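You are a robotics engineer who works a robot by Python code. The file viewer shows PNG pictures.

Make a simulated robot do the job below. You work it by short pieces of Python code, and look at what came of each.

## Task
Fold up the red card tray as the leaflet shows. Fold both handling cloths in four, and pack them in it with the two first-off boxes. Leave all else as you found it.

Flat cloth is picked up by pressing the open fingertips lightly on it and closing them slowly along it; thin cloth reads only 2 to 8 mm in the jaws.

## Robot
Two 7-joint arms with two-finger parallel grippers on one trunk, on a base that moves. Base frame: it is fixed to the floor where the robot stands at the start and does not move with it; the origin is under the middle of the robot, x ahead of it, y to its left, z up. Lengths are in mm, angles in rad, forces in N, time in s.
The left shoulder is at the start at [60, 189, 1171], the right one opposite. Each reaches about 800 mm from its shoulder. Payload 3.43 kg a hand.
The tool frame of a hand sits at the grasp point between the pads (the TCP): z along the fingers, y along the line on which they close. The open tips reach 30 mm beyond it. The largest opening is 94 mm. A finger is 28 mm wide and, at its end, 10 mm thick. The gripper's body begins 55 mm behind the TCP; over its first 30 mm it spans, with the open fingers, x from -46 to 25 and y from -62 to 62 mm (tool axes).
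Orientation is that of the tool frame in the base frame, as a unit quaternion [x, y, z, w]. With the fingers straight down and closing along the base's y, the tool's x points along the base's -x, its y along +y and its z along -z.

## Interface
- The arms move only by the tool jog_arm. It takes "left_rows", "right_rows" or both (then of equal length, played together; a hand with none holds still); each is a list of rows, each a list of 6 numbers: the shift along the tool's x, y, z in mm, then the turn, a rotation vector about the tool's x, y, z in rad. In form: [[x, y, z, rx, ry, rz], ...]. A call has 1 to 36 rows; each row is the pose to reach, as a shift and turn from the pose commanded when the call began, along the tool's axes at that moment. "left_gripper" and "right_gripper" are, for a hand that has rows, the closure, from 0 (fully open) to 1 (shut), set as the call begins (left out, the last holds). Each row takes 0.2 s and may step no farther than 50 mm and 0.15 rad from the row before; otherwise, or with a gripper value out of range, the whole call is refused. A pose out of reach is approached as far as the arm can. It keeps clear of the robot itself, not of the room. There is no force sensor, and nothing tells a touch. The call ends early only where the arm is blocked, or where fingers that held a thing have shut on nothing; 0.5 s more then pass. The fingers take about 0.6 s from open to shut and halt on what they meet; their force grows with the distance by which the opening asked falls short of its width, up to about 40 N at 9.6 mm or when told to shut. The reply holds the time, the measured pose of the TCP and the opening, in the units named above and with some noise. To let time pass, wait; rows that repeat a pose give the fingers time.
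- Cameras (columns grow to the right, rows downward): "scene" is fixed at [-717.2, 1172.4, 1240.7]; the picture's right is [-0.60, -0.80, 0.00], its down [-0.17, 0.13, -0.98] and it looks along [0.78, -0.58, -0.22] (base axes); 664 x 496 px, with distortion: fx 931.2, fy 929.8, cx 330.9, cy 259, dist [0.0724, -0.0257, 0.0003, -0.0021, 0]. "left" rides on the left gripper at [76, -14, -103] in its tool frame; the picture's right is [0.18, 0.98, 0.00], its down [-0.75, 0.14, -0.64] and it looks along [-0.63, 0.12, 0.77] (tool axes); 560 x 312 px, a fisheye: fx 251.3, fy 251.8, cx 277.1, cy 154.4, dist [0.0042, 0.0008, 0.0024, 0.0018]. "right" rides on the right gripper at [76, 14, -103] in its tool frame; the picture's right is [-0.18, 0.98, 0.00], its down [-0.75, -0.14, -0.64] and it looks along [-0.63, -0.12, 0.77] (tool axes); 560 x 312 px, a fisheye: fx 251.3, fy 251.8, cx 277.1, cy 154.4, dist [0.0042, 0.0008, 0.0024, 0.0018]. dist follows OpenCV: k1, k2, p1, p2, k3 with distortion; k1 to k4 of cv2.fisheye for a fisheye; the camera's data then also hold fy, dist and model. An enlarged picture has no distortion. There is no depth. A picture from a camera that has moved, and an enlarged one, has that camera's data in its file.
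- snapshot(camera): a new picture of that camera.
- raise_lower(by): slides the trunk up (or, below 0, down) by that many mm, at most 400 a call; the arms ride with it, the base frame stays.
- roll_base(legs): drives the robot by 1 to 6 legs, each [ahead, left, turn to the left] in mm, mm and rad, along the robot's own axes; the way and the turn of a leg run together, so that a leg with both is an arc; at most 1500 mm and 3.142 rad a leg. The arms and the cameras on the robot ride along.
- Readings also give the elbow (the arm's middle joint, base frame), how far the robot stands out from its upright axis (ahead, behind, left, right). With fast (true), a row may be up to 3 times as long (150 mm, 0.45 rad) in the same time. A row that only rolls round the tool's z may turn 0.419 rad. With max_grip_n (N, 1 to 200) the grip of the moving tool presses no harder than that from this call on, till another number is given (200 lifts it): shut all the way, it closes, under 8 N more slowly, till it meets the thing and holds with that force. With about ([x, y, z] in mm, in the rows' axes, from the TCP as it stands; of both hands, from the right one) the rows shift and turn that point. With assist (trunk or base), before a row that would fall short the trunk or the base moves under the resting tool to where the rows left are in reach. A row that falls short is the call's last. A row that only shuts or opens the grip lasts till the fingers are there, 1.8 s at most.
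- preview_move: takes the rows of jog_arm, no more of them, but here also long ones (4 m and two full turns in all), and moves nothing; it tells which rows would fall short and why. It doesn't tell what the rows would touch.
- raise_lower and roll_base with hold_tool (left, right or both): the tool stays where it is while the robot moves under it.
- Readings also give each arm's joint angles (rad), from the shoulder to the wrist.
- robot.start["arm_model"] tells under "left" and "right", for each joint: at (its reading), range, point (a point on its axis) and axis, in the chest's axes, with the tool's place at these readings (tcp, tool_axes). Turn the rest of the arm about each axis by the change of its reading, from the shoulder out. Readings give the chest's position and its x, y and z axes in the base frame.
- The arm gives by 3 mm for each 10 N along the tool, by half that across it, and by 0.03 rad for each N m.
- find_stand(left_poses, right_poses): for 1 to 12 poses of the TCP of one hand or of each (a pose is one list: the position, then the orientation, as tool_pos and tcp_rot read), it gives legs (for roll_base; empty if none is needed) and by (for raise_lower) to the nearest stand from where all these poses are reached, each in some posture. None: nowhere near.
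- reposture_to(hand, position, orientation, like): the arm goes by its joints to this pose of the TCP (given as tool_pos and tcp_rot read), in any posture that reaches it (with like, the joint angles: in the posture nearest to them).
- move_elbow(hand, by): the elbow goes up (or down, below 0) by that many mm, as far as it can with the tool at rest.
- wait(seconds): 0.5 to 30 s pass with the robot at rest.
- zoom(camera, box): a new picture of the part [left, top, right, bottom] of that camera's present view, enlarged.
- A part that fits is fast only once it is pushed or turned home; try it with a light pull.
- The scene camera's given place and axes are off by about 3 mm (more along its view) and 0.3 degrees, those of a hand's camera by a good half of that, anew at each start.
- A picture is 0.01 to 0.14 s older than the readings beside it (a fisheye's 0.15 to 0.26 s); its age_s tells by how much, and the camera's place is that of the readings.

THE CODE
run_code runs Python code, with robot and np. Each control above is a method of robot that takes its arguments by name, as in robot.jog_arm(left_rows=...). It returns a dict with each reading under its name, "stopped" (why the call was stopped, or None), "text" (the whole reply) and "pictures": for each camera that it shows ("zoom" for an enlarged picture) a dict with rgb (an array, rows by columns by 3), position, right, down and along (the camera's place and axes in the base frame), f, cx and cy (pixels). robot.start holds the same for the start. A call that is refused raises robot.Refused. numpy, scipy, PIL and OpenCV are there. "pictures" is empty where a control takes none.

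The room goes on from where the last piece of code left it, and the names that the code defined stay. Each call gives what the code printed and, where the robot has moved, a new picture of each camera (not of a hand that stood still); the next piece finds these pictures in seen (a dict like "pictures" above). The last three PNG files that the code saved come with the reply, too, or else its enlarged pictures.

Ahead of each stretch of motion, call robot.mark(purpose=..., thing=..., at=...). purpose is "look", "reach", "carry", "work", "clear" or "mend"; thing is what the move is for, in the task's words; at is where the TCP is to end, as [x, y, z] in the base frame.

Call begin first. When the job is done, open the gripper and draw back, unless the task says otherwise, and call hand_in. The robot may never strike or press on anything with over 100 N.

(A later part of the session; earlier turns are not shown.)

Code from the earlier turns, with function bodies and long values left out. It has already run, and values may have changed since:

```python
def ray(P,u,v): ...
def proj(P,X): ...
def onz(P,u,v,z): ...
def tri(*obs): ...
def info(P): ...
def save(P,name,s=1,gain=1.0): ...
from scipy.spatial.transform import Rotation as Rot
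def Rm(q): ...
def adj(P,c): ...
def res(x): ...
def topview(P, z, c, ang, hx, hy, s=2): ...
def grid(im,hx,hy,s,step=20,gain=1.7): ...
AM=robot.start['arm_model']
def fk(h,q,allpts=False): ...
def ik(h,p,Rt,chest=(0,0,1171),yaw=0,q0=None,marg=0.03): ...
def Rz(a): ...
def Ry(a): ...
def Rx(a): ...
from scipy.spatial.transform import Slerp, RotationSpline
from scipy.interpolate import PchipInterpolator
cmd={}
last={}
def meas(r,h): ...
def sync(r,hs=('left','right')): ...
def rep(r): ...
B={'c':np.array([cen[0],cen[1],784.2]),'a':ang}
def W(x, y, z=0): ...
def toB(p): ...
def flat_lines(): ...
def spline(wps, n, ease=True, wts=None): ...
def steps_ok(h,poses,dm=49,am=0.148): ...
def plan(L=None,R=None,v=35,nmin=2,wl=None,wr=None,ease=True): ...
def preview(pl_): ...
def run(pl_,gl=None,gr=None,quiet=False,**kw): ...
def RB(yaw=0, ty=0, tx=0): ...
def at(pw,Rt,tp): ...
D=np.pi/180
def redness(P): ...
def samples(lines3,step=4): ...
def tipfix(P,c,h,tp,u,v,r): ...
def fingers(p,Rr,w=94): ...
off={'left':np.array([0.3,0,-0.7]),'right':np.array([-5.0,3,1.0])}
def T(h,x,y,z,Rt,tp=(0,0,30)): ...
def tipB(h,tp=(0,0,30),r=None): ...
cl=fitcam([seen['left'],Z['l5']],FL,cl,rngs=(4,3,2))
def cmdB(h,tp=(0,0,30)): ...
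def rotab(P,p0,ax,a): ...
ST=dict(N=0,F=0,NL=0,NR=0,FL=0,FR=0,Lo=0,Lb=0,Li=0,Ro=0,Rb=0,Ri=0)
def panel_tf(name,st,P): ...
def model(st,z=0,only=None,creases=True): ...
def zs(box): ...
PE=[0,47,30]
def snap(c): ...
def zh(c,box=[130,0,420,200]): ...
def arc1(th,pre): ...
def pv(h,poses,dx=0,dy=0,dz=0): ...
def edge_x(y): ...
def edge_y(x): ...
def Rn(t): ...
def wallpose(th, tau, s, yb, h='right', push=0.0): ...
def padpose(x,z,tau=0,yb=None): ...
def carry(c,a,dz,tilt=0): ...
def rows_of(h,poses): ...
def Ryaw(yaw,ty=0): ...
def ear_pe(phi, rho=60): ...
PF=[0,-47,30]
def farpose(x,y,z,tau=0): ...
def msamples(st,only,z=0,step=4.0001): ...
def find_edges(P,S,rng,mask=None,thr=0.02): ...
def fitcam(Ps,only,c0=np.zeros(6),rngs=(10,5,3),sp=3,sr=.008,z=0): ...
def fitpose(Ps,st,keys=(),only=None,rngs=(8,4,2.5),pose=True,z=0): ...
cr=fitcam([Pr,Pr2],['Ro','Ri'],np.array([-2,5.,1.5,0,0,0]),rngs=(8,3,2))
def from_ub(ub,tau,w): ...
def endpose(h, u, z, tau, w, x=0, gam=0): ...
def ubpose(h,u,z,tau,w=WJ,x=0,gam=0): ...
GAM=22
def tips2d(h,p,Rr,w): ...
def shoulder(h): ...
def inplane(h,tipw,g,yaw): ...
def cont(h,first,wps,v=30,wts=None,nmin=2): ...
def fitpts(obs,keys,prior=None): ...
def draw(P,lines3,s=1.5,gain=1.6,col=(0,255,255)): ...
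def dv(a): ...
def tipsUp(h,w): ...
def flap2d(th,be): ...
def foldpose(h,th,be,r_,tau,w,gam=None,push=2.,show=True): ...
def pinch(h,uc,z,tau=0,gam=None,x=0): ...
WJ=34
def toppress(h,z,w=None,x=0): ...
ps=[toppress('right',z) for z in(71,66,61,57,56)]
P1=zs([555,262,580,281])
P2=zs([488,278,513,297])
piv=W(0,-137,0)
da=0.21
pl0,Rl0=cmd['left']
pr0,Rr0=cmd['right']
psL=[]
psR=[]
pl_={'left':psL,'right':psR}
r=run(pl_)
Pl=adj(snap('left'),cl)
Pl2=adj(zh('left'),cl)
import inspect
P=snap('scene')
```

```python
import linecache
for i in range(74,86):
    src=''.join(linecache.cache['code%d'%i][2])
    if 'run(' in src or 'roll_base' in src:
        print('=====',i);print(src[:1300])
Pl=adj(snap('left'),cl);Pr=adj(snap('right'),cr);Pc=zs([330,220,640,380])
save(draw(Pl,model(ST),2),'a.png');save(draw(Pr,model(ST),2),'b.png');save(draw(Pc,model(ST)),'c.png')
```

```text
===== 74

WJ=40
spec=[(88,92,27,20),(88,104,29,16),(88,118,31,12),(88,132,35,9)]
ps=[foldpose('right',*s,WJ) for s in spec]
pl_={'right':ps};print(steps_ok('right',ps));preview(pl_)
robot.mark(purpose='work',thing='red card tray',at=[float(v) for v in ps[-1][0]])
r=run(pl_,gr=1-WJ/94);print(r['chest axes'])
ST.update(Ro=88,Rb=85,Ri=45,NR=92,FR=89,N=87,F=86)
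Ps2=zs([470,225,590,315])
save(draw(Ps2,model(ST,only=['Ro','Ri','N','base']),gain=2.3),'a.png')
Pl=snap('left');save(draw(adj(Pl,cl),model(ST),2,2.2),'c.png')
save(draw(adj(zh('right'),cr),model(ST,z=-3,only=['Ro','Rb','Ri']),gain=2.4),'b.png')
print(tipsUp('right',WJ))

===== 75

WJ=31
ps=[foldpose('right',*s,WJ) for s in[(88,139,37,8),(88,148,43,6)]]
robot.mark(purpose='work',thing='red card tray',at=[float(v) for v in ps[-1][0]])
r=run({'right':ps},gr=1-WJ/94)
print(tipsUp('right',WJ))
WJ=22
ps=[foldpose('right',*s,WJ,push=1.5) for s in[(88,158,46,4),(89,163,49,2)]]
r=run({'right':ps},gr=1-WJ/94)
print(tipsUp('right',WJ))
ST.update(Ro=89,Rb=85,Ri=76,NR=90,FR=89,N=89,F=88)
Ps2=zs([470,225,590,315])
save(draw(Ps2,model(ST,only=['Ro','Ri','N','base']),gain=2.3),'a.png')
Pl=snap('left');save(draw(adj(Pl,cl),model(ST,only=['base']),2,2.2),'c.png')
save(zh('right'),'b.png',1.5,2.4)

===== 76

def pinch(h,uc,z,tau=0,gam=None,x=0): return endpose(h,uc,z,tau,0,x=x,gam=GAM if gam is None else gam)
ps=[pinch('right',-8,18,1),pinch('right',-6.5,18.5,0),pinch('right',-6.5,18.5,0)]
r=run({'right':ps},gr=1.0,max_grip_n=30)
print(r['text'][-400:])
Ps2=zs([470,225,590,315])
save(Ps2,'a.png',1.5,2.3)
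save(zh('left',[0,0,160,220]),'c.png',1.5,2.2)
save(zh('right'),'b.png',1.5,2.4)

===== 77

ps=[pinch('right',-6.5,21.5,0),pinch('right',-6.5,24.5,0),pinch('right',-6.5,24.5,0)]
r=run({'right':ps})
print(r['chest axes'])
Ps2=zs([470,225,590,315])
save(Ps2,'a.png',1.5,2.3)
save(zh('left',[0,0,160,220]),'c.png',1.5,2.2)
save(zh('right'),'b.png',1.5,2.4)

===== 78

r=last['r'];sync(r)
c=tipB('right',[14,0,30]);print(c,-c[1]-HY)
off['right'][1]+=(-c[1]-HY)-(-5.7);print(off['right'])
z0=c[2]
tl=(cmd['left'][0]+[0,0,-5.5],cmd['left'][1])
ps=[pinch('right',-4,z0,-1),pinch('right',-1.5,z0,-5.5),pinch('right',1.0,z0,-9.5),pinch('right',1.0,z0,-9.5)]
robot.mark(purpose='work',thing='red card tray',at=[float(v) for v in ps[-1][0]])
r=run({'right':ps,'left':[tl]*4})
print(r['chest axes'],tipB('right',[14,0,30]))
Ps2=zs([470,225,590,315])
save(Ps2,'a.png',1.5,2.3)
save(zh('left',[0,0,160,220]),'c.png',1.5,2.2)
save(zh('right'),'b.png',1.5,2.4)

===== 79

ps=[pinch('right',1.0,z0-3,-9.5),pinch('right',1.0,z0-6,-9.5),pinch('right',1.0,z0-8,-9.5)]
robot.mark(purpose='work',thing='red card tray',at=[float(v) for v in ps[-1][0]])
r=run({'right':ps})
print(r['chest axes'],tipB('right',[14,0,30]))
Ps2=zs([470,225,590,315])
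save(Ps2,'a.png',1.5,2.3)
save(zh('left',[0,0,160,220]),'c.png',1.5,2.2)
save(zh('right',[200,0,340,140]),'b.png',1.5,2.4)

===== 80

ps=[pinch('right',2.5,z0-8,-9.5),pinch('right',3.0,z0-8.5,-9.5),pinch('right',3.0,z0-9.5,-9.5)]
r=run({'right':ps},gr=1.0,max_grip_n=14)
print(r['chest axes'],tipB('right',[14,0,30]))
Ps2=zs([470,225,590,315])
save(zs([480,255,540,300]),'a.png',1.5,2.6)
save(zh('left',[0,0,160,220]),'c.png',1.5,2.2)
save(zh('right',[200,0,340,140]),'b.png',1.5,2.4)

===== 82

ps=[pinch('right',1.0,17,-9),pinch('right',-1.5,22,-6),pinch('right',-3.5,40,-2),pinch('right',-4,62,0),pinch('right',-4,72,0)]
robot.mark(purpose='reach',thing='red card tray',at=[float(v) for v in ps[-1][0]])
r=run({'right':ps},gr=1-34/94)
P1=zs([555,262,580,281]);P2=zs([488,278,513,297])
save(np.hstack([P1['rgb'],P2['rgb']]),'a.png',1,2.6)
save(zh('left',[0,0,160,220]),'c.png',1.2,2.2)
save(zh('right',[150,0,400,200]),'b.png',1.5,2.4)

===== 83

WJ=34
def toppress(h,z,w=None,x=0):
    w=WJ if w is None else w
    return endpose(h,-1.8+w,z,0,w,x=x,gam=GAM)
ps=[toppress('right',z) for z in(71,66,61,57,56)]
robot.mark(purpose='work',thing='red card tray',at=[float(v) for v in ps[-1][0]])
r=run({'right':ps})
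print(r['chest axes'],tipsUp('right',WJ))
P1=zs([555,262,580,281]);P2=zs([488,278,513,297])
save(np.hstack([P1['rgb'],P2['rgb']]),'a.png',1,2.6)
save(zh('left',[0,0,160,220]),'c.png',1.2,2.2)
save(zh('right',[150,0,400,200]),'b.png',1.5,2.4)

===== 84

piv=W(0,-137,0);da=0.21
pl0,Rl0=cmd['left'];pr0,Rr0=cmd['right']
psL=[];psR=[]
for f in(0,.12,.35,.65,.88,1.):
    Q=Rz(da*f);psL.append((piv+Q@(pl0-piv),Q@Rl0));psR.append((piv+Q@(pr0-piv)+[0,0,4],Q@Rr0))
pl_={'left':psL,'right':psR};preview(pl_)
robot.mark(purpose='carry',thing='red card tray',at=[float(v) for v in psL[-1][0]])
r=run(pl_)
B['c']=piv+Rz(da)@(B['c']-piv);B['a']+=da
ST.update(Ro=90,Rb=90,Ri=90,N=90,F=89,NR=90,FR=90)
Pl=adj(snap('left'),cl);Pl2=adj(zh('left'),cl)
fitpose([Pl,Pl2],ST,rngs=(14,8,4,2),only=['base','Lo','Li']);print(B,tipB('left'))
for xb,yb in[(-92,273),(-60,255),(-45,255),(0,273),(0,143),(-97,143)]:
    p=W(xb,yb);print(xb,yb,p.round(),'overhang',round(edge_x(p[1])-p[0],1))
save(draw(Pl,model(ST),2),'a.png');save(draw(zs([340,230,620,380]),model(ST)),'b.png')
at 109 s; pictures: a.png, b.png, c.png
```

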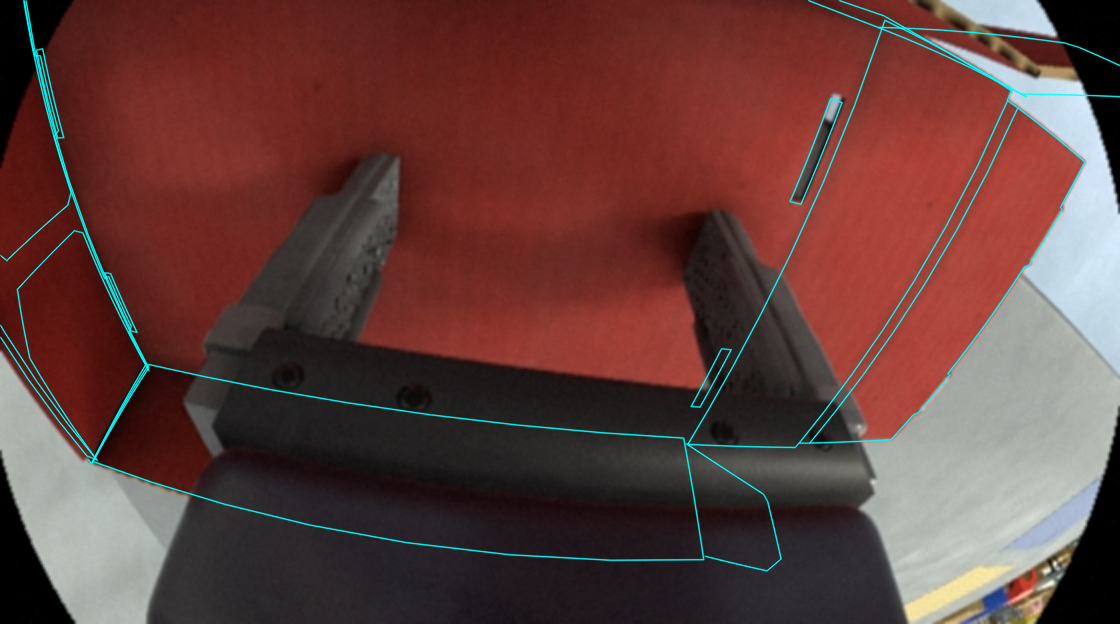

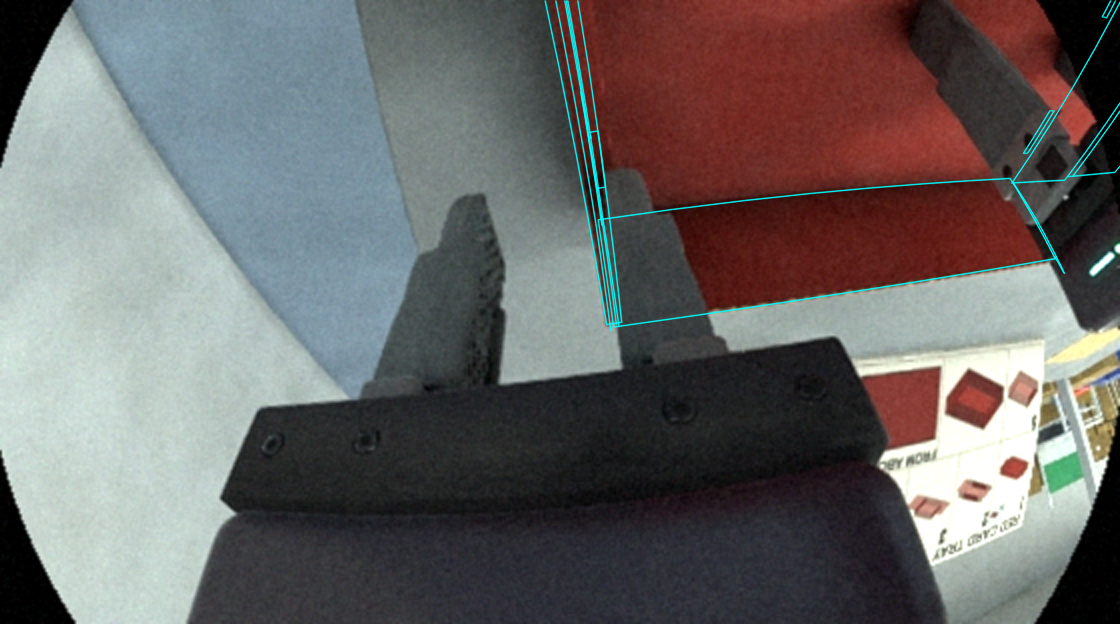

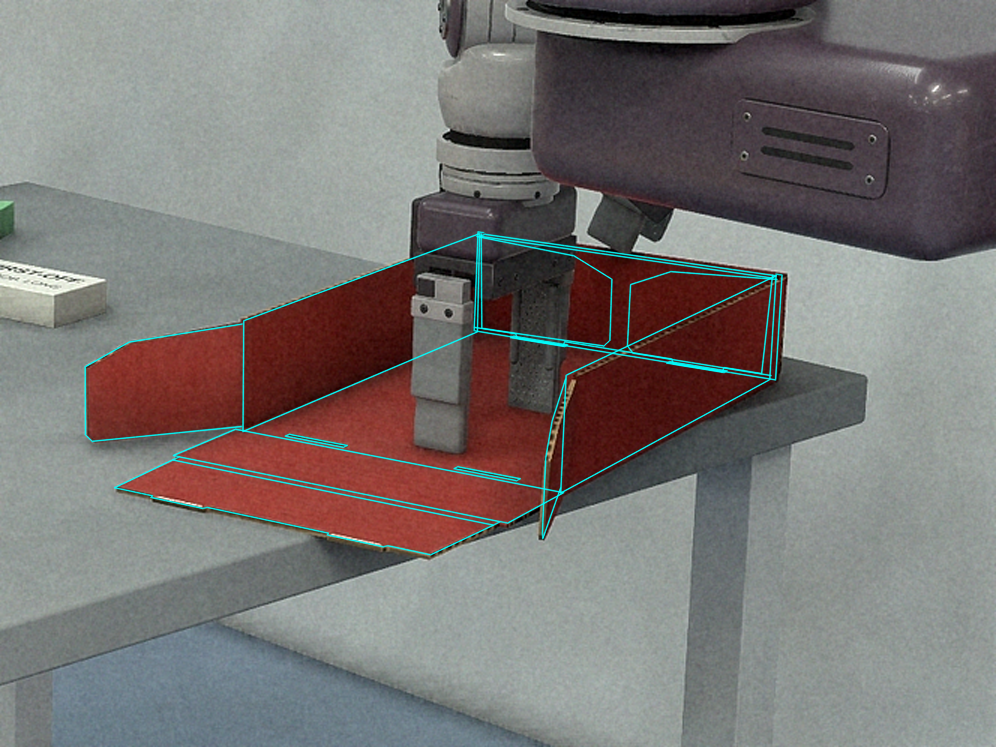

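```python
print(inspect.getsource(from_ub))
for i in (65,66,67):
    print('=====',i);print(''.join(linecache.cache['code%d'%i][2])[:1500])
Pl2=adj(zh('left'),cl)
fitpose([Pl,Pl2],ST,rngs=(6,3,2),only=['base','Lo','Li']);print(B,tipB('left'))
for h in('left','right'): print(h,np.round(AM[h]['range'],2).tolist(),np.round(AM[h]['axis'],2).tolist())
```

```text
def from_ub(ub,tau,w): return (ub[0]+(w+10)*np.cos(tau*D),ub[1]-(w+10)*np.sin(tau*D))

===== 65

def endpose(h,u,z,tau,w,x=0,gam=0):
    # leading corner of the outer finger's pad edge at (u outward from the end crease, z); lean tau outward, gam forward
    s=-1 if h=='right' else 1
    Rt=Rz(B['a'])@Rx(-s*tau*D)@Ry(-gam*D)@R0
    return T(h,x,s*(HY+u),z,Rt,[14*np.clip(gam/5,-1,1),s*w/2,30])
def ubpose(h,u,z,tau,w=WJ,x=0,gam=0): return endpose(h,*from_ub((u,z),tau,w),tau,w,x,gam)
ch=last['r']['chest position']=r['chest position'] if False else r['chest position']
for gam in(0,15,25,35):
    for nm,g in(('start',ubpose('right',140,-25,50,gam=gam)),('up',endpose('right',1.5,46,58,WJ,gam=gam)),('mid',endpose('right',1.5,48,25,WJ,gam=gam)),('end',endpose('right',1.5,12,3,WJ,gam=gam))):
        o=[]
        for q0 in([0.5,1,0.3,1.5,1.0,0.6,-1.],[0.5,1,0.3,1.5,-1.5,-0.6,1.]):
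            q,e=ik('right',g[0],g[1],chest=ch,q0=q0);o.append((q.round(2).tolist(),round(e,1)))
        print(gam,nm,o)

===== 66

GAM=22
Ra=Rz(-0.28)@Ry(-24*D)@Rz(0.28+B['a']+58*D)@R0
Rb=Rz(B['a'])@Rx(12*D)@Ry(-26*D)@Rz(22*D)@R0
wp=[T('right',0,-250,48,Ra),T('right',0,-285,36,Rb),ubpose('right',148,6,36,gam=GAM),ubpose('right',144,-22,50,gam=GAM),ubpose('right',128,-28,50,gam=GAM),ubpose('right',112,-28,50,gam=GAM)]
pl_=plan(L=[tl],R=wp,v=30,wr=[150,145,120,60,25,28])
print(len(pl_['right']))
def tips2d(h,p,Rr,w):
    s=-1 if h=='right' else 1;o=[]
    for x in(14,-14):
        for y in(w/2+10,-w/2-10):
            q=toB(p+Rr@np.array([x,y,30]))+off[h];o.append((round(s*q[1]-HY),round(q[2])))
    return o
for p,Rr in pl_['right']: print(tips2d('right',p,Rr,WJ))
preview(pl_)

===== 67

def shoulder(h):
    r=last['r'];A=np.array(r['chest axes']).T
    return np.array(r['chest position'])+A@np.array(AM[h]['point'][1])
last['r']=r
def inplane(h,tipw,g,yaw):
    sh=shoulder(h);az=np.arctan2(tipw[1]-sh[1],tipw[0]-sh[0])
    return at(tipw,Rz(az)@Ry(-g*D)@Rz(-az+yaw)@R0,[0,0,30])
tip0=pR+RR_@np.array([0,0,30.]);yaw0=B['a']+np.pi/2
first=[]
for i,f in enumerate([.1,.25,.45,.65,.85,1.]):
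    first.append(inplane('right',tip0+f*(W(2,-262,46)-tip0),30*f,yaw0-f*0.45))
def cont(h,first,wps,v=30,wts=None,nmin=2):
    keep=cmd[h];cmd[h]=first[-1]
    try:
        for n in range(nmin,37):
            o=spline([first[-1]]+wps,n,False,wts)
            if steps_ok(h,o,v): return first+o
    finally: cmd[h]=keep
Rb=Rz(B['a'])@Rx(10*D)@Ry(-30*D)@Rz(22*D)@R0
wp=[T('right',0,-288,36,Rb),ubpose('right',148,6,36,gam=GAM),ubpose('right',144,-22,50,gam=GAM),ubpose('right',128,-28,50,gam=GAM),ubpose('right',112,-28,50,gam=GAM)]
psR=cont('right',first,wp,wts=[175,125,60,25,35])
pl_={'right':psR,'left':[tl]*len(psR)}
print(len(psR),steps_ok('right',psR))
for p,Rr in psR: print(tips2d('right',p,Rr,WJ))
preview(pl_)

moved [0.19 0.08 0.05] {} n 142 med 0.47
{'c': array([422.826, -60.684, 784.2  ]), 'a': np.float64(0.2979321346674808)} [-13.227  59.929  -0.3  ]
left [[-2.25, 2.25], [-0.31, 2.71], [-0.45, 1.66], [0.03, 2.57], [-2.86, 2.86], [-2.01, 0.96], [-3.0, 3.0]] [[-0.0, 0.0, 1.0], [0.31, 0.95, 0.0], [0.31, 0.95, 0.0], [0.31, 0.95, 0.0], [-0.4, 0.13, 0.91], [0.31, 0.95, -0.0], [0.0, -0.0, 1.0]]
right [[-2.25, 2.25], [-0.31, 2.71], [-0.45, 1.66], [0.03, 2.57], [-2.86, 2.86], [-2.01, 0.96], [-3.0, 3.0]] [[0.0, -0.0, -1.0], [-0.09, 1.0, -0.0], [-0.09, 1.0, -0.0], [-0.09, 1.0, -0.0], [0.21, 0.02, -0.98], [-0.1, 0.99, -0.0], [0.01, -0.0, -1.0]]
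at 109 s; pictures: 342_zoom.png
```

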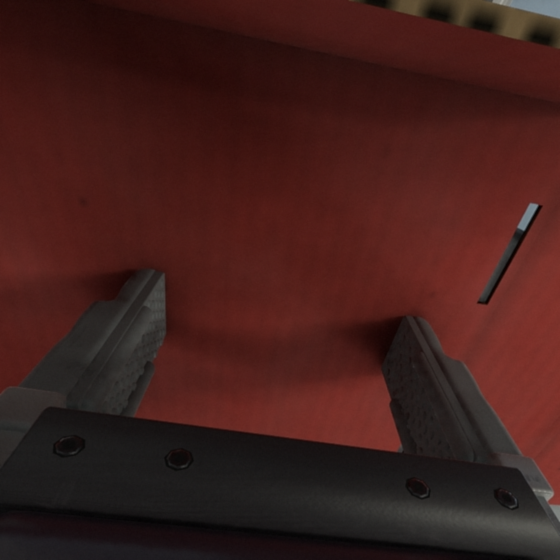

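```python
def RL(t=0): return RB(-np.pi/2,-t*D)
def nearL(x,y,z,t=0): return T('left',x,y,z,RL(t),PF)
def farL(x,y,z,t=0): return T('left',x,y,z,RL(t),PE)
def earL(f,z=14): e=ear_pe(f);return nearL(e[0],-e[1],z)
seqE=[nearL(-132,172,75),nearL(-131,176,40),nearL(-122,186,14)]+[earL(f) for f in(0,22,46,70,94,116,134,145)]+[farL(*p) for p in[(58,192,50),(120,172,80),(148,163,28),(112,192,21),(57,197,14),(50,101,14),(47,222,43)]]
def seqF(gam):
    s=[ubpose('left',148,6,36,x=-80,gam=gam)]+[ubpose('left',u,z,t,x=x,gam=gam) for u,z,t,x in[(144,-22,50,-80),(112,-28,50,-80),(109,12,51,-80),(99,38,52,-76),(80,60,54,-55),(56,73,56,-25),(32,78,58,-5),(14,79,58,0)]]
    s+=[endpose('left',11,46,58,40,gam=gam)]+[foldpose('left',*a,gam=gam,show=False) for a in[(93,30,27,55,50),(93,64,29,28,50),(87,90,29,22,50),(88,118,31,12,40),(88,148,43,6,31)]]+[pinch('left',-6,22,0,gam=gam),pinch('left',1,22,-9.5,gam=gam),endpose('left',32,56,0,34,gam=gam)]
    return s
def chain(h,seq,ch,yaw,q0,verbose=False):
    lo,hi=np.array(AM[h]['range']).T;Q=[];E=[]
    for p,Rr in seq:
        q0,e=ik(h,p,Rr,chest=ch,yaw=yaw,q0=q0);Q.append(q0);E.append(e)
        if verbose: print(q0.round(2),round(e,1))
    Q=np.array(Q);return Q,max(E),np.minimum(Q-lo,hi-Q).min(0)
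qL=np.array(last['r']['left_joint angles'])
for bx,by,yw in[(-23,-10,0),(-40,-60,0),(-20,-100,0),(0,-150,0),(-60,-10,0),(20,-60,.15),(0,-100,.15)]:
    ch=np.array([bx,by,1166.])
    Q,e,m=chain('left',seqE,ch,yw,qL);print((bx,by,yw),'ears',round(e,1),m.round(2),'j6',Q[:,5].min().round(2),Q[:,5].max().round(2))
    for gam in(10,22):
        Q,e,m=chain('left',seqF(gam),ch,yw,[0.2,0.6,0.5,2.0,1.0,-0.6,0.]);print('    flap',gam,round(e,1),m.round(2),'j5',Q[[0,2,9,-2],4].round(2),'j6',Q[[0,2,9,-2],5].round(2),'j4',Q[:,3].max().round(2),'j2',Q[:,1].min().round(2))
```

```text
(-23, -10, 0) ears 0.0 [1.87 0.71 0.82 0.55 2.83 0.5  1.82] j6 -0.05 0.46
    flap 10 0.0 [1.31 0.97 0.26 0.34 0.87 0.92 1.69] j5 [-1.22 -1.46 -1.22  1.99] j6 [-0.68 -0.84 -1.09 -0.26] j4 2.22 j2 0.66
    flap 22 0.0 [1.2  1.14 0.43 0.29 1.45 0.72 2.04] j5 [-1.02 -1.27 -0.93  1.2 ] j6 [-0.89 -0.99 -1.28 -0.42] j4 2.28 j2 0.82
(-40, -60, 0) ears 0.0 [2.01 0.72 0.81 0.55 2.85 0.45 1.66] j6 -0.03 0.51
    flap 10 0.0 [1.26 1.02 0.28 0.4  1.   0.97 1.68] j5 [-1.52 -1.7  -1.42  1.86] j6 [-0.61 -0.81 -1.04 -0.24] j4 2.17 j2 0.7
    flap 22 0.0 [1.16 1.16 0.46 0.31 1.27 0.84 1.97] j5 [-1.22 -1.44 -1.12  1.  ] j6 [-0.78 -0.91 -1.17 -0.43] j4 2.25 j2 0.84
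(-20, -100, 0) ears 0.0 [2.06 0.74 0.8  0.43 1.73 0.52 1.54] j6 -0.12 0.44
    flap 10 0.0 [1.14 0.85 0.36 0.37 0.8  0.99 1.64] j5 [-1.77 -1.91 -1.57  1.37] j6 [-0.59 -0.79 -1.02 -0.23] j4 2.19 j2 0.54
    flap 22 0.0 [1.03 1.14 0.55 0.25 1.06 0.88 1.96] j5 [-1.44 -1.65 -1.27  0.75] j6 [-0.7  -0.85 -1.12 -0.5 ] j4 2.32 j2 0.82
(0, -150, 0) ears 0.1 [1.89 0.56 0.17 0.29 1.55 0.61 1.38] j6 0.0 0.35
    flap 10 0.0 [1.02 0.93 0.53 0.42 0.58 0.99 1.55] j5 [-2.08 -2.16 -1.77  0.97] j6 [-0.62 -0.84 -1.01 -0.26] j4 2.15 j2 0.61
    flap 22 0.0 [0.92 1.07 0.57 0.24 0.82 0.95 1.86] j5 [-1.74 -1.91 -1.49  0.53] j6 [-0.67 -0.85 -1.06 -0.58] j4 2.32 j2 0.76
(-60, -10, 0) ears 0.0 [1.91 0.78 0.77 0.66 2.86 0.37 1.81] j6 0.06 0.59
    flap 10 0.0 [1.43 1.22 0.24 0.45 0.57 0.95 1.34] j5 [-1.25 -1.45 -1.26  2.29] j6 [-0.68 -0.87 -1.05 -0.32] j4 2.12 j2 0.91
    flap 22 0.0 [1.35 1.15 0.38 0.41 1.46 0.8  1.92] j5 [-0.99 -1.21 -0.94  1.4 ] j6 [-0.9  -1.03 -1.21 -0.38] j4 2.16 j2 0.83
(20, -60, 0.15) ears 0.0 [1.82 0.64 0.58 0.44 1.72 0.58 1.68] j6 -0.0 0.38
    flap 10 0.0 [1.33 0.83 0.31 0.29 1.   0.96 1.81] j5 [-1.47 -1.69 -1.38  1.52] j6 [-0.6  -0.77 -1.05 -0.24] j4 2.27 j2 0.51
    flap 22 0.0 [1.2  1.15 0.49 0.22 1.23 0.79 2.09] j5 [-1.22 -1.47 -1.1   0.9 ] j6 [-0.76 -0.87 -1.21 -0.48] j4 2.35 j2 0.84
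(0, -100, 0.15) ears 0.0 [1.94 0.82 0.68 0.39 1.75 0.51 1.56] j6 -0.12 0.45
    flap 10 0.0 [1.32 0.91 0.33 0.39 0.85 0.99 1.63] j5 [-1.73 -1.87 -1.55  1.53] j6 [-0.59 -0.8  -1.02 -0.23] j4 2.17 j2 0.6
    flap 22 0.0 [1.22 1.15 0.52 0.28 1.11 0.88 1.95] j5 [-1.39 -1.61 -1.24  0.81] j6 [-0.72 -0.87 -1.13 -0.47] j4 2.29 j2 0.83
at 109 s; pictures: none, as the robot has not moved
```

```python
robot.mark(purpose='reach',thing='red card tray',at=[float(v) for v in cmd['left'][0]])
r=robot.roll_base(legs=[[-95,-35,0]],hold_tool='both')
rep(r);print(r['chest position'],r['chest axes']);sync(r)
Pl=adj(snap('left'),cl);Pl2=adj(zh('left'),cl)
fitpose([Pl,Pl2],ST,rngs=(10,5,3,2),only=['base','Lo','Li']);print(B,tipB('left'),tipB('right'))
Pc=zs([330,220,640,380])
save(draw(Pl,model(ST),2),'a.png');save(draw(Pc,model(ST)+fingers(*meas(r,'left'))),'b.png')
```

```text
t=111.2 stopped=None
 left p=[392.   -7.6 817.3] w=94.0 q=[-0.4   0.85  0.5   1.51 -0.02  0.28  0.68] dp=[1.1 0.1 5.4] dr=[ 0.001 -0.006  0.001]
 right p=[ 468.1 -213.   879.3] w=34.0 q=[-0.    0.81  0.23  1.87 -0.64 -0.17  0.34] dp=[-1.9  0.9  3.8] dr=[-0.012  0.002 -0.   ]
[-28.4, -44.6, 1166.1] [[1.0, -0.0029, 0.0003], [0.0029, 1.0, 0.0002], [-0.0003, -0.0002, 1.0]]
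moved [-1.02 -0.24 -0.21] {} n 147 med 0.47
{'c': array([421.808, -60.927, 784.2  ]), 'a': np.float64(0.2942690713082159)} [-12.631  59.72    0.2  ] [   8.791 -157.687   69.028]
at 111 s; pictures: scene, a.png, b.png
```

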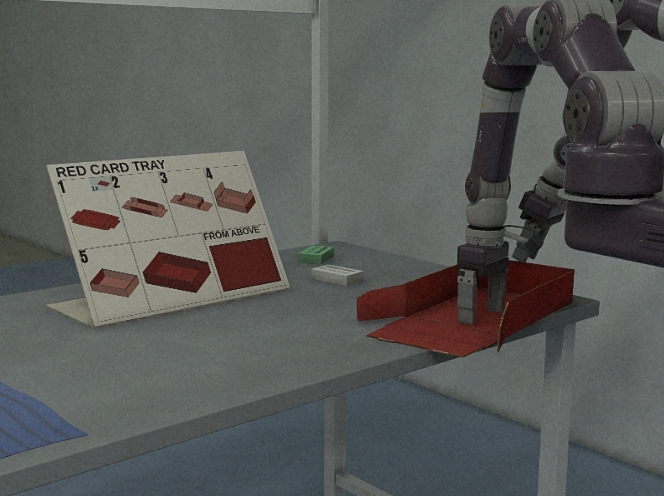

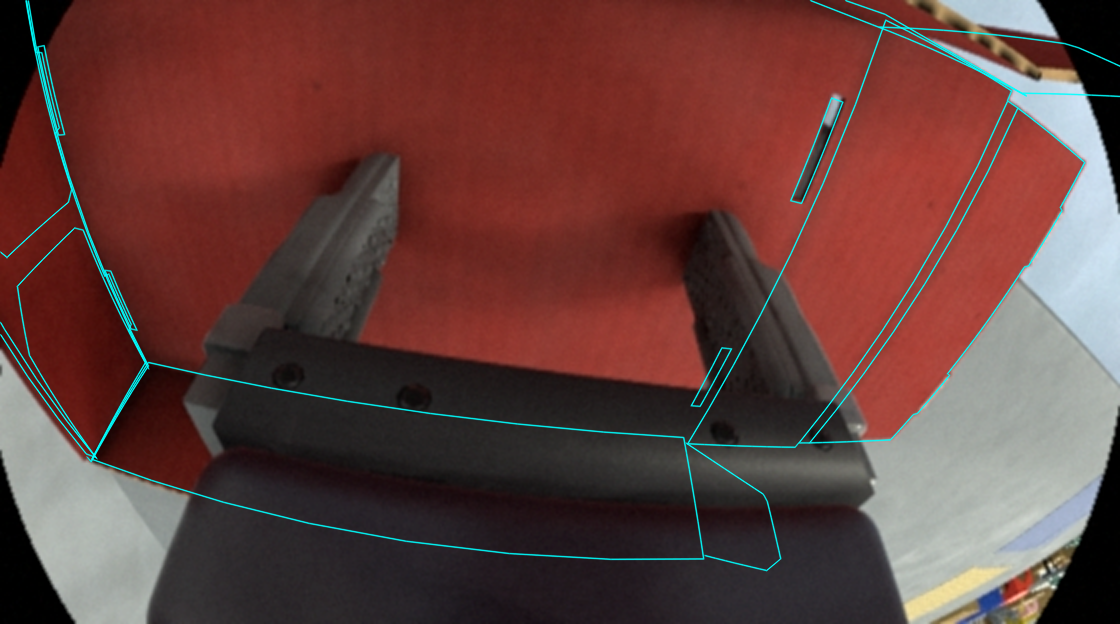

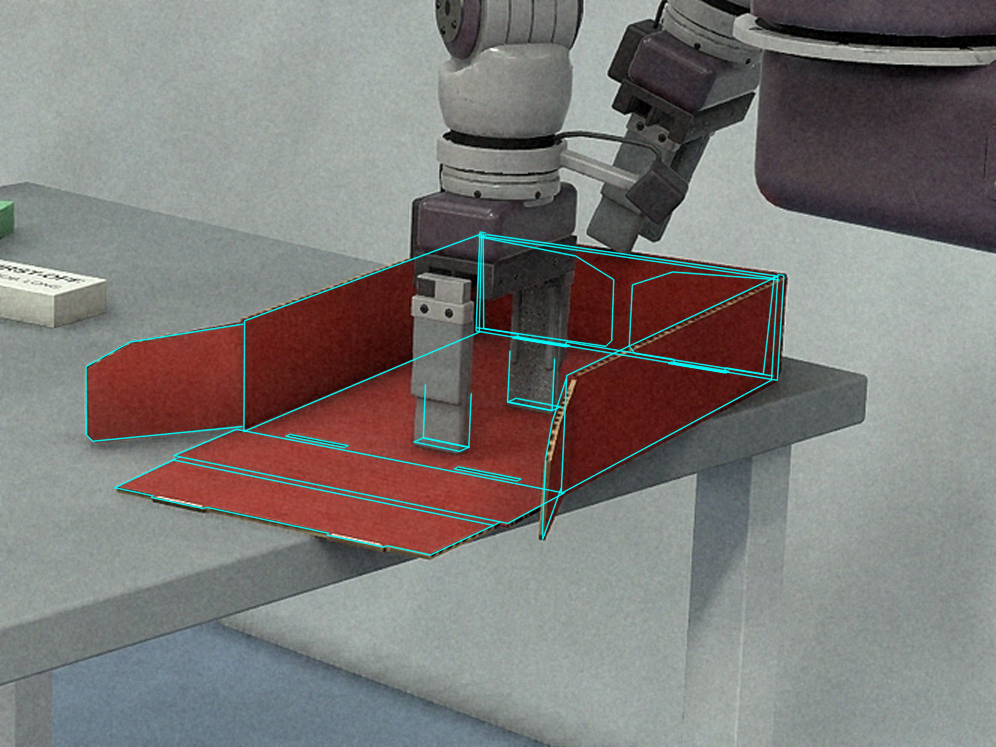

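```python
def cornersB(h,p,Rr,w,zz=30):
    return np.array([toB(p+Rr@np.array([x,s*(w/2+t),zz]))+off[h] for s in(-1,1) for x in(14,-14) for t in(0,10)])
wl=[T('left',-14,72,30,RB(-0.25)),T('left',-26,112,68,RB(-0.8)),T('left',-62,152,78,RB(-1.35)),nearL(-131,172,62),nearL(-131,177,34),nearL(-128,182,16)]
psL=spline([cmd['left']]+wl,15,True)
print(steps_ok('left',psL))
for p,Rr in psL:
    c=cornersB('left',p,Rr,94);print(c[:4].min(0).round(),c[:4].max(0).round())
pR,RR_=cmd['right'];tip0=pR+RR_@np.array([0,0,30.])
def Wr(x,y,z): return W(*(np.array([x,y,z],float)-off['right']))
path=PchipInterpolator([0,1.5,5,8,11,14,15],np.array([tip0,Wr(8,-152,77),Wr(4,-104,78),Wr(-2,-62,70),Wr(-5,-55,32),Wr(-5,-55,-1),Wr(-5,-55,-5.5)]))
psR=[]
for i in range(1,16):
    g=np.interp(i,[0,2,9],[22,21,0]);p_,R_=inplane('right',path(i),g,B['a'])
    f=min(i/3,1);R_=Slerp([0,1],Rot.from_matrix([RR_,R_]))(f).as_matrix() if i<3 else R_
    psR.append(at(path(i),R_,[0,0,30]))
print(steps_ok('right',psR))
for p,Rr in psR:
    c=cornersB('right',p,Rr,94);print('R',c[:4].min(0).round(),c[:4].max(0).round())
pl_={'left':psL,'right':psR};preview(pl_)
```

```text
False
[-32.   5.  10.] [-4. 18. 10.]
[-38.  10.  23.] [-8. 25. 23.]
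[-44.  16.  34.] [-15.  34.  34.]
[-52.  26.  45.] [-22.  46.  45.]
[-61.  38.  56.] [-31.  61.  56.]
[-70.  52.  64.] [-42.  77.  64.]
[-80.  67.  69.] [-54.  94.  69.]
[-91.  83.  73.] [-68. 112.  73.]
[-104.  100.   76.] [-83. 130.  76.]
[-116.  118.   78.] [-98. 147.  78.]
[-129.  137.   76.] [-115.  166.   76.]
[-141.  155.   65.] [-130.  184.   65.]
[-141.  161.   47.] [-131.  189.   47.]
[-140.  164.   28.] [-130.  192.   28.]
[-138.  168.   16.] [-128.  196.   16.]
True
R [  -5. -212.   72.] [  21. -201.   83.]
R [  -6. -205.   75.] [  20. -195.   85.]
R [  -7. -193.   76.] [  20. -182.   85.]
R [  -8. -176.   76.] [  19. -166.   84.]
R [ -10. -161.   76.] [  18. -151.   82.]
R [ -12. -145.   75.] [  16. -135.   80.]
R [ -14. -129.   73.] [  14. -119.   76.]
R [ -16. -119.   69.] [  12. -109.   71.]
R [ -17. -115.   61.] [  11. -105.   61.]
R [ -19. -113.   46.] [   9. -103.   46.]
R [ -19. -112.   32.] [   9. -102.   32.]
R [ -19. -112.   20.] [   9. -102.   20.]
R [ -19. -112.    8.] [   9. -102.    8.]
R [ -19. -112.   -1.] [   9. -102.   -1.]
R [ -19. -112.   -6.] [   9. -102.   -6.]
preview: every row is in reach
at 111 s; pictures: scene
```

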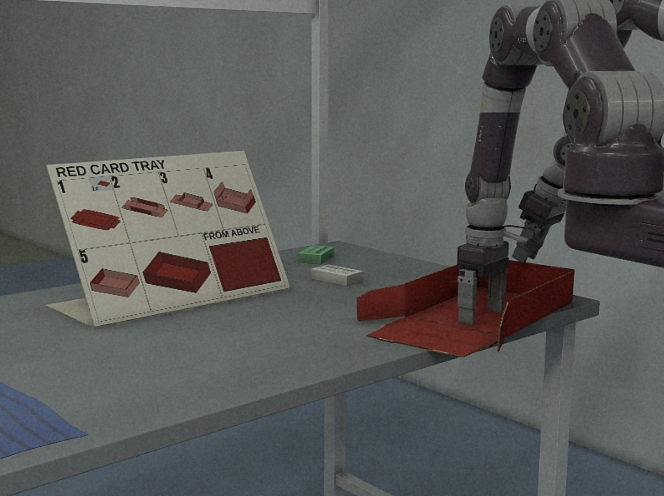

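```python
yw=np.interp(np.arange(1,16),[0,1,11,12,15],[0,-.08,-1.49,-np.pi/2,-np.pi/2])
psL=[(p,RB(y)) for (p,_),y in zip(psL,yw)]
print(steps_ok('left',psL))
for p,Rr in psL[5:12]:
    c=cornersB('left',p,Rr,94);print(c[:4].min(0).round(),c[:4].max(0).round())
pl_={'left':psL,'right':psR}
rr=preview(pl_)
if steps_ok('left',psL) and 'every row' in rr['text']:
    robot.mark(purpose='reach',thing='red card tray',at=[float(v) for v in psL[-1][0]])
    r=run(pl_,gr=0.0)
    print(tipB('right'),tipB('left',PF))
    Pr=snap('right');Pl=snap('left')
    Pc=zs([330,220,640,380])
    save(draw(adj(Pl,cl),model(ST),2),'a.png');save(draw(adj(Pr,cr),model(ST),2),'b.png');save(draw(Pc,model(ST)+fingers(*meas(r,'left'))),'c.png')
```

```text
True
[-73.  54.  64.] [-46.  81.  64.]
[-82.  70.  69.] [-57.  98.  69.]
[-92.  86.  73.] [-70. 115.  73.]
[-104.  103.   76.] [-85. 133.  76.]
[-116.  121.   78.] [-100.  150.   78.]
[-128.  141.   76.] [-116.  169.   76.]
[-140.  157.   65.] [-130.  185.   65.]
preview: every row is in reach
t=115.4 stopped=None
 left p=[292.4  89.8 832.9] w=94.0 q=[-0.21  0.56  0.74  1.9   0.02 -0.05 -1.08] dp=[ 1.2  0.1 -0.2] dr=[ 0.001  0.004 -0.   ]
 right p=[ 437.7 -115.5  813.6] w=93.6 q=[-0.29  1.03  0.23  1.53 -0.01  0.34  0.  ] dp=[1.9 0.2 6.7] dr=[-0.001 -0.004 -0.003]
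left joints allow a turn about the tool's z of: [4.712, -6.283] right joints allow a turn about the tool's z of: [2.967, -2.967]
[ -3.009 -55.432   1.2  ] [-126.947  181.865   15.988]
at 115 s; pictures: scene, right, left, a.png, b.png, c.png
```

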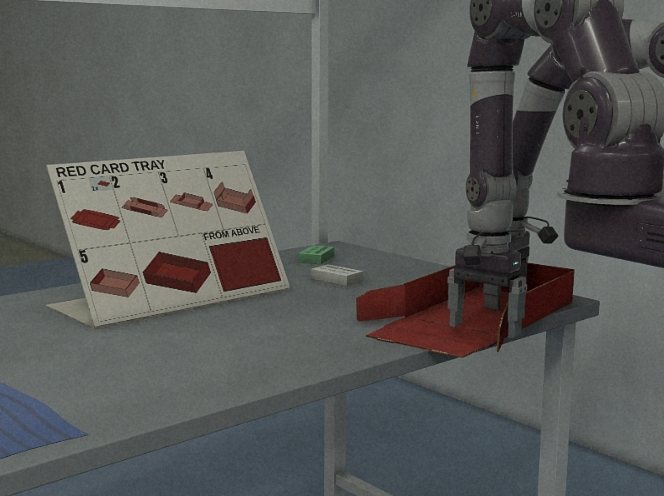

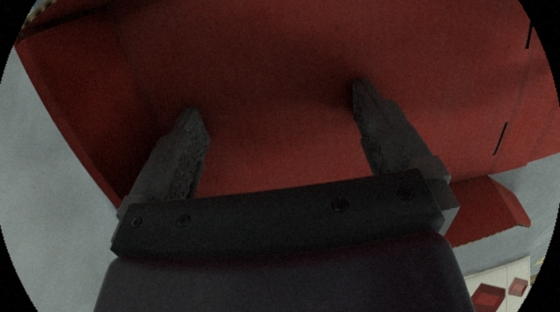

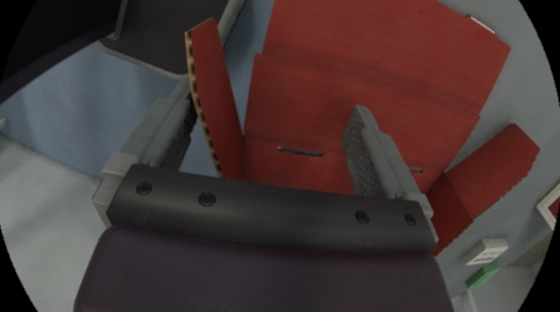

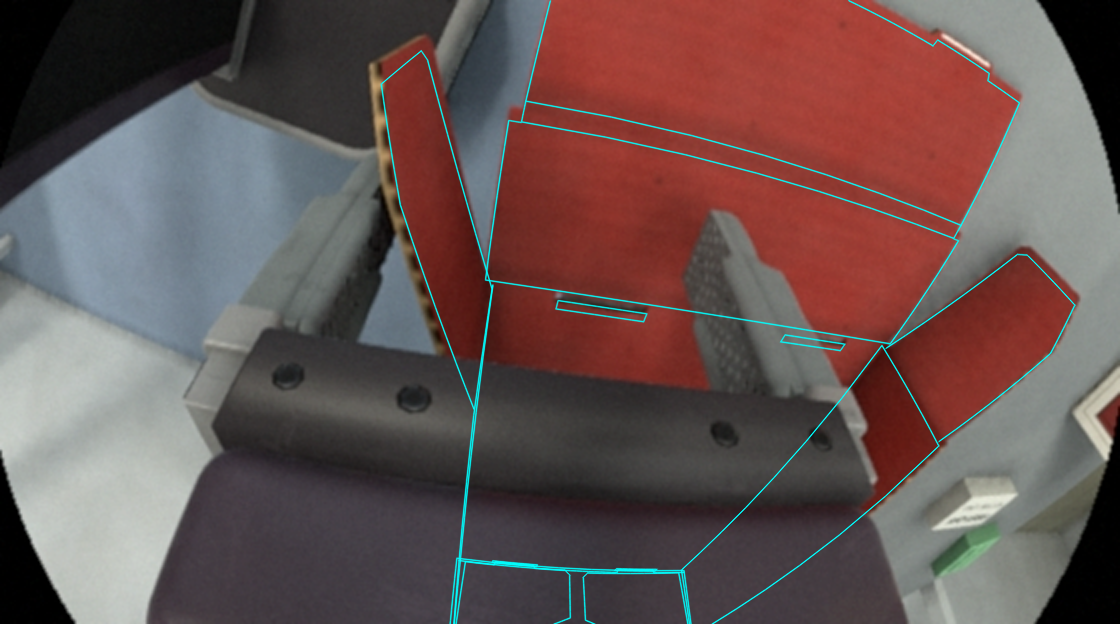

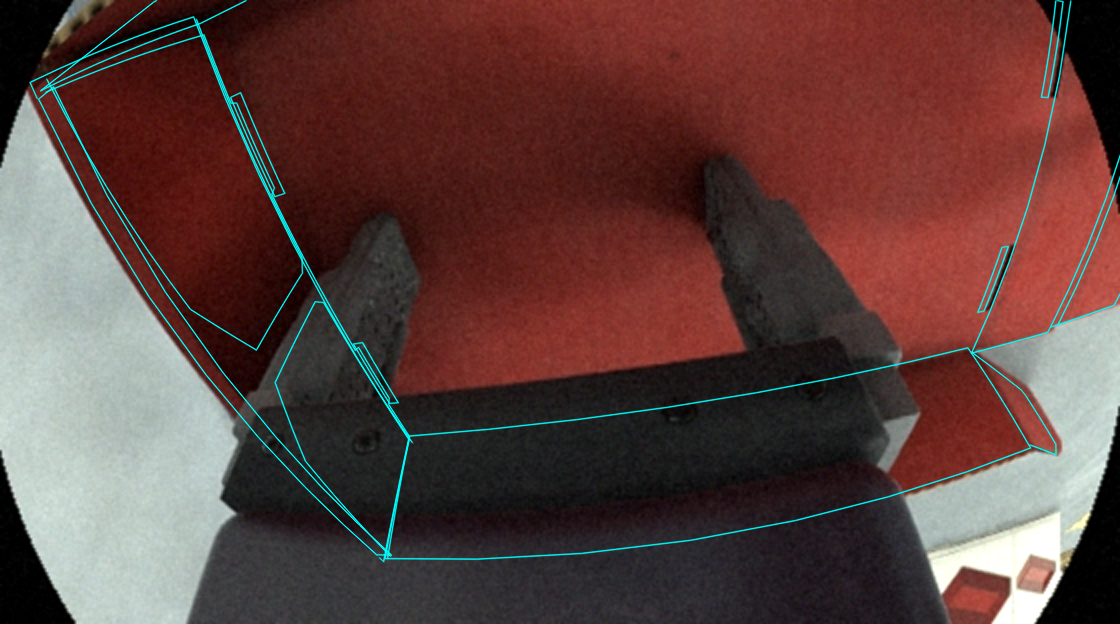

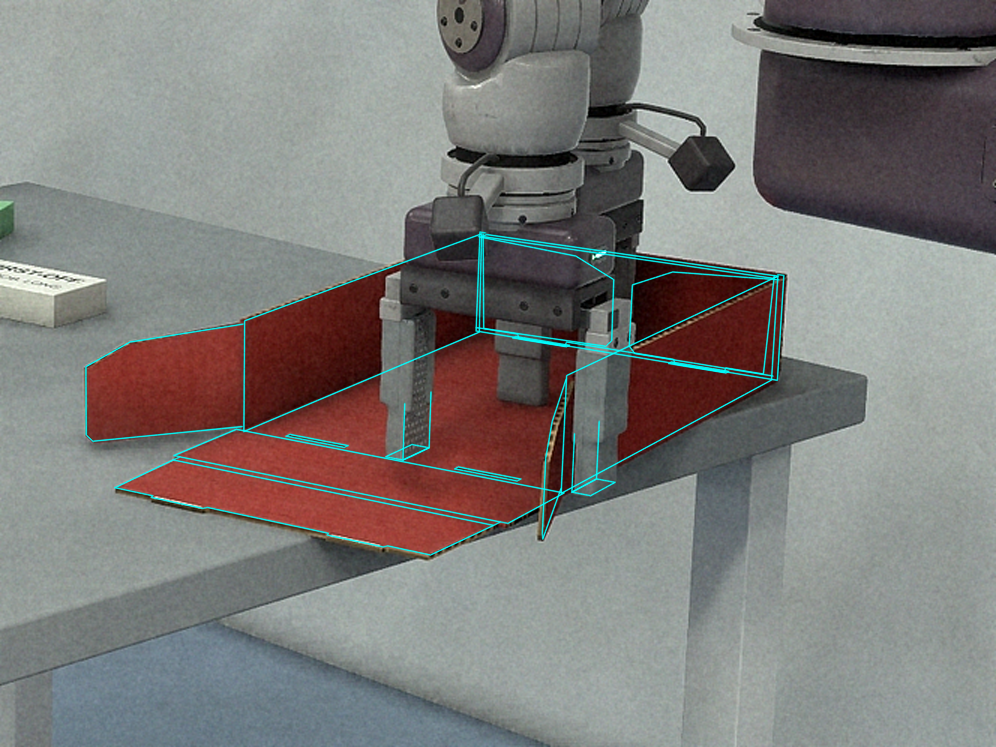

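```python
print(cl,cr)
Pl=snap('left');Pl2=zh('left')
cl2=fitcam([Pl,Pl2],['base','Lo','Li'],np.array(cl),rngs=(10,5,3,2))
tipfix(Pl2,cl2,'left',[14,47,30],404,316,r)
save(draw(adj(Pl,cl2),model(ST),2),'a.png');save(draw(adj(Pl2,cl2),model(ST)),'b.png')
```

```text
[ 0.297  1.372 -0.41  -0.003 -0.007  0.002] [-2.336  5.014  3.135  0.002  0.009 -0.005]
fit [ 1.811  0.605  1.83  -0.011 -0.001  0.002] n 284 med 0.23
left [14, 47, 30] told [-33.2 195.8  18.5] seen [-32.9 194.7  20.2]
at 115 s; pictures: a.png, b.png
```

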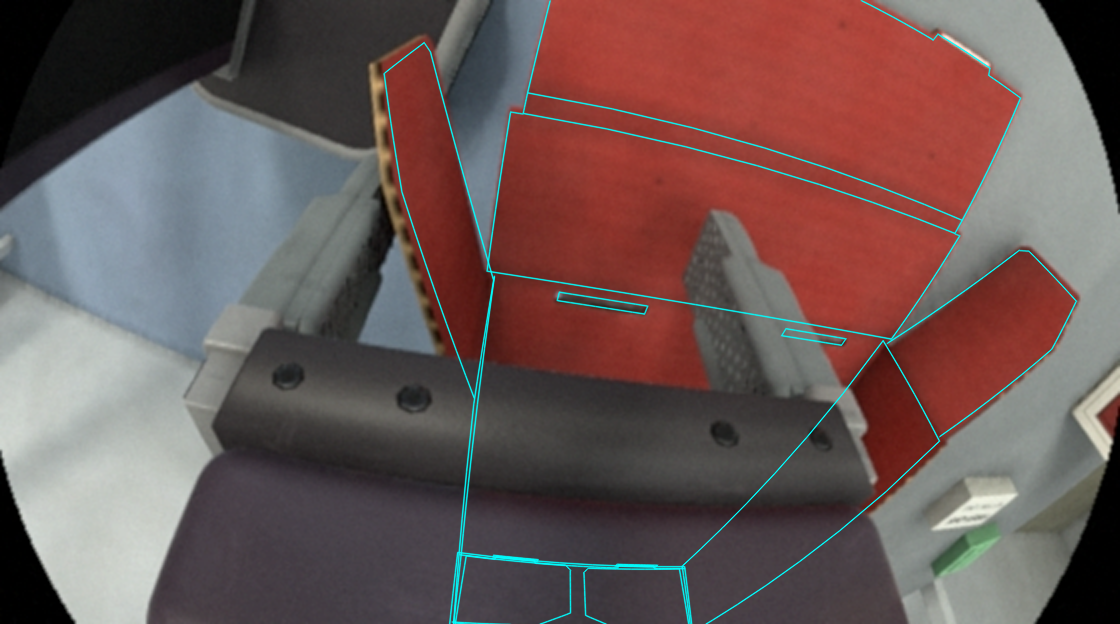

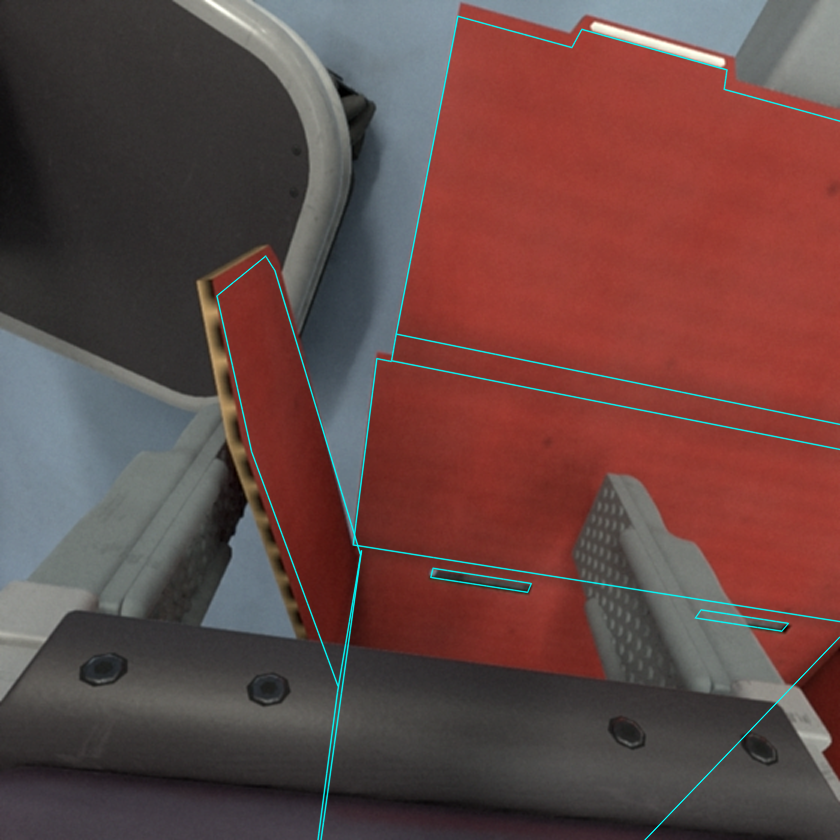

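```python
off['left']=np.array([0.3,-1.0,-2.0])
ps=[nearL(-120,186,14)]+[earL(f) for f in(0,22,46,70,94,116,134,145)]
print(steps_ok('left',ps));preview({'left':ps})
robot.mark(purpose='work',thing='red card tray',at=[float(v) for v in ps[-1][0]])
r=run({'left':ps})
ST['NL']=145
Pc=zs([330,220,640,380])
save(draw(Pc,model(ST)),'a.png');save(draw(adj(snap('right'),cr),model(ST),2),'b.png')
```

```text
True
preview: every row is in reach
t=117.6 stopped=None
 left p=[393.1  40.9 829.9] w=94.0 q=[-0.28  0.79  0.52  1.58 -0.    0.25 -0.99] dp=[ 1.  -0.7 -0.3] dr=[ 0.003  0.    -0.   ]
 right p=[ 437.7 -115.5  813.6] w=93.6 q=[-0.29  1.03  0.26  1.51 -0.01  0.34  0.  ] dp=[1.9 0.2 6.7] dr=[-0.004 -0.003 -0.003]
left joints allow a turn about the tool's z of: [1.92, -4.014]
at 118 s; pictures: scene, left, a.png, b.png
```

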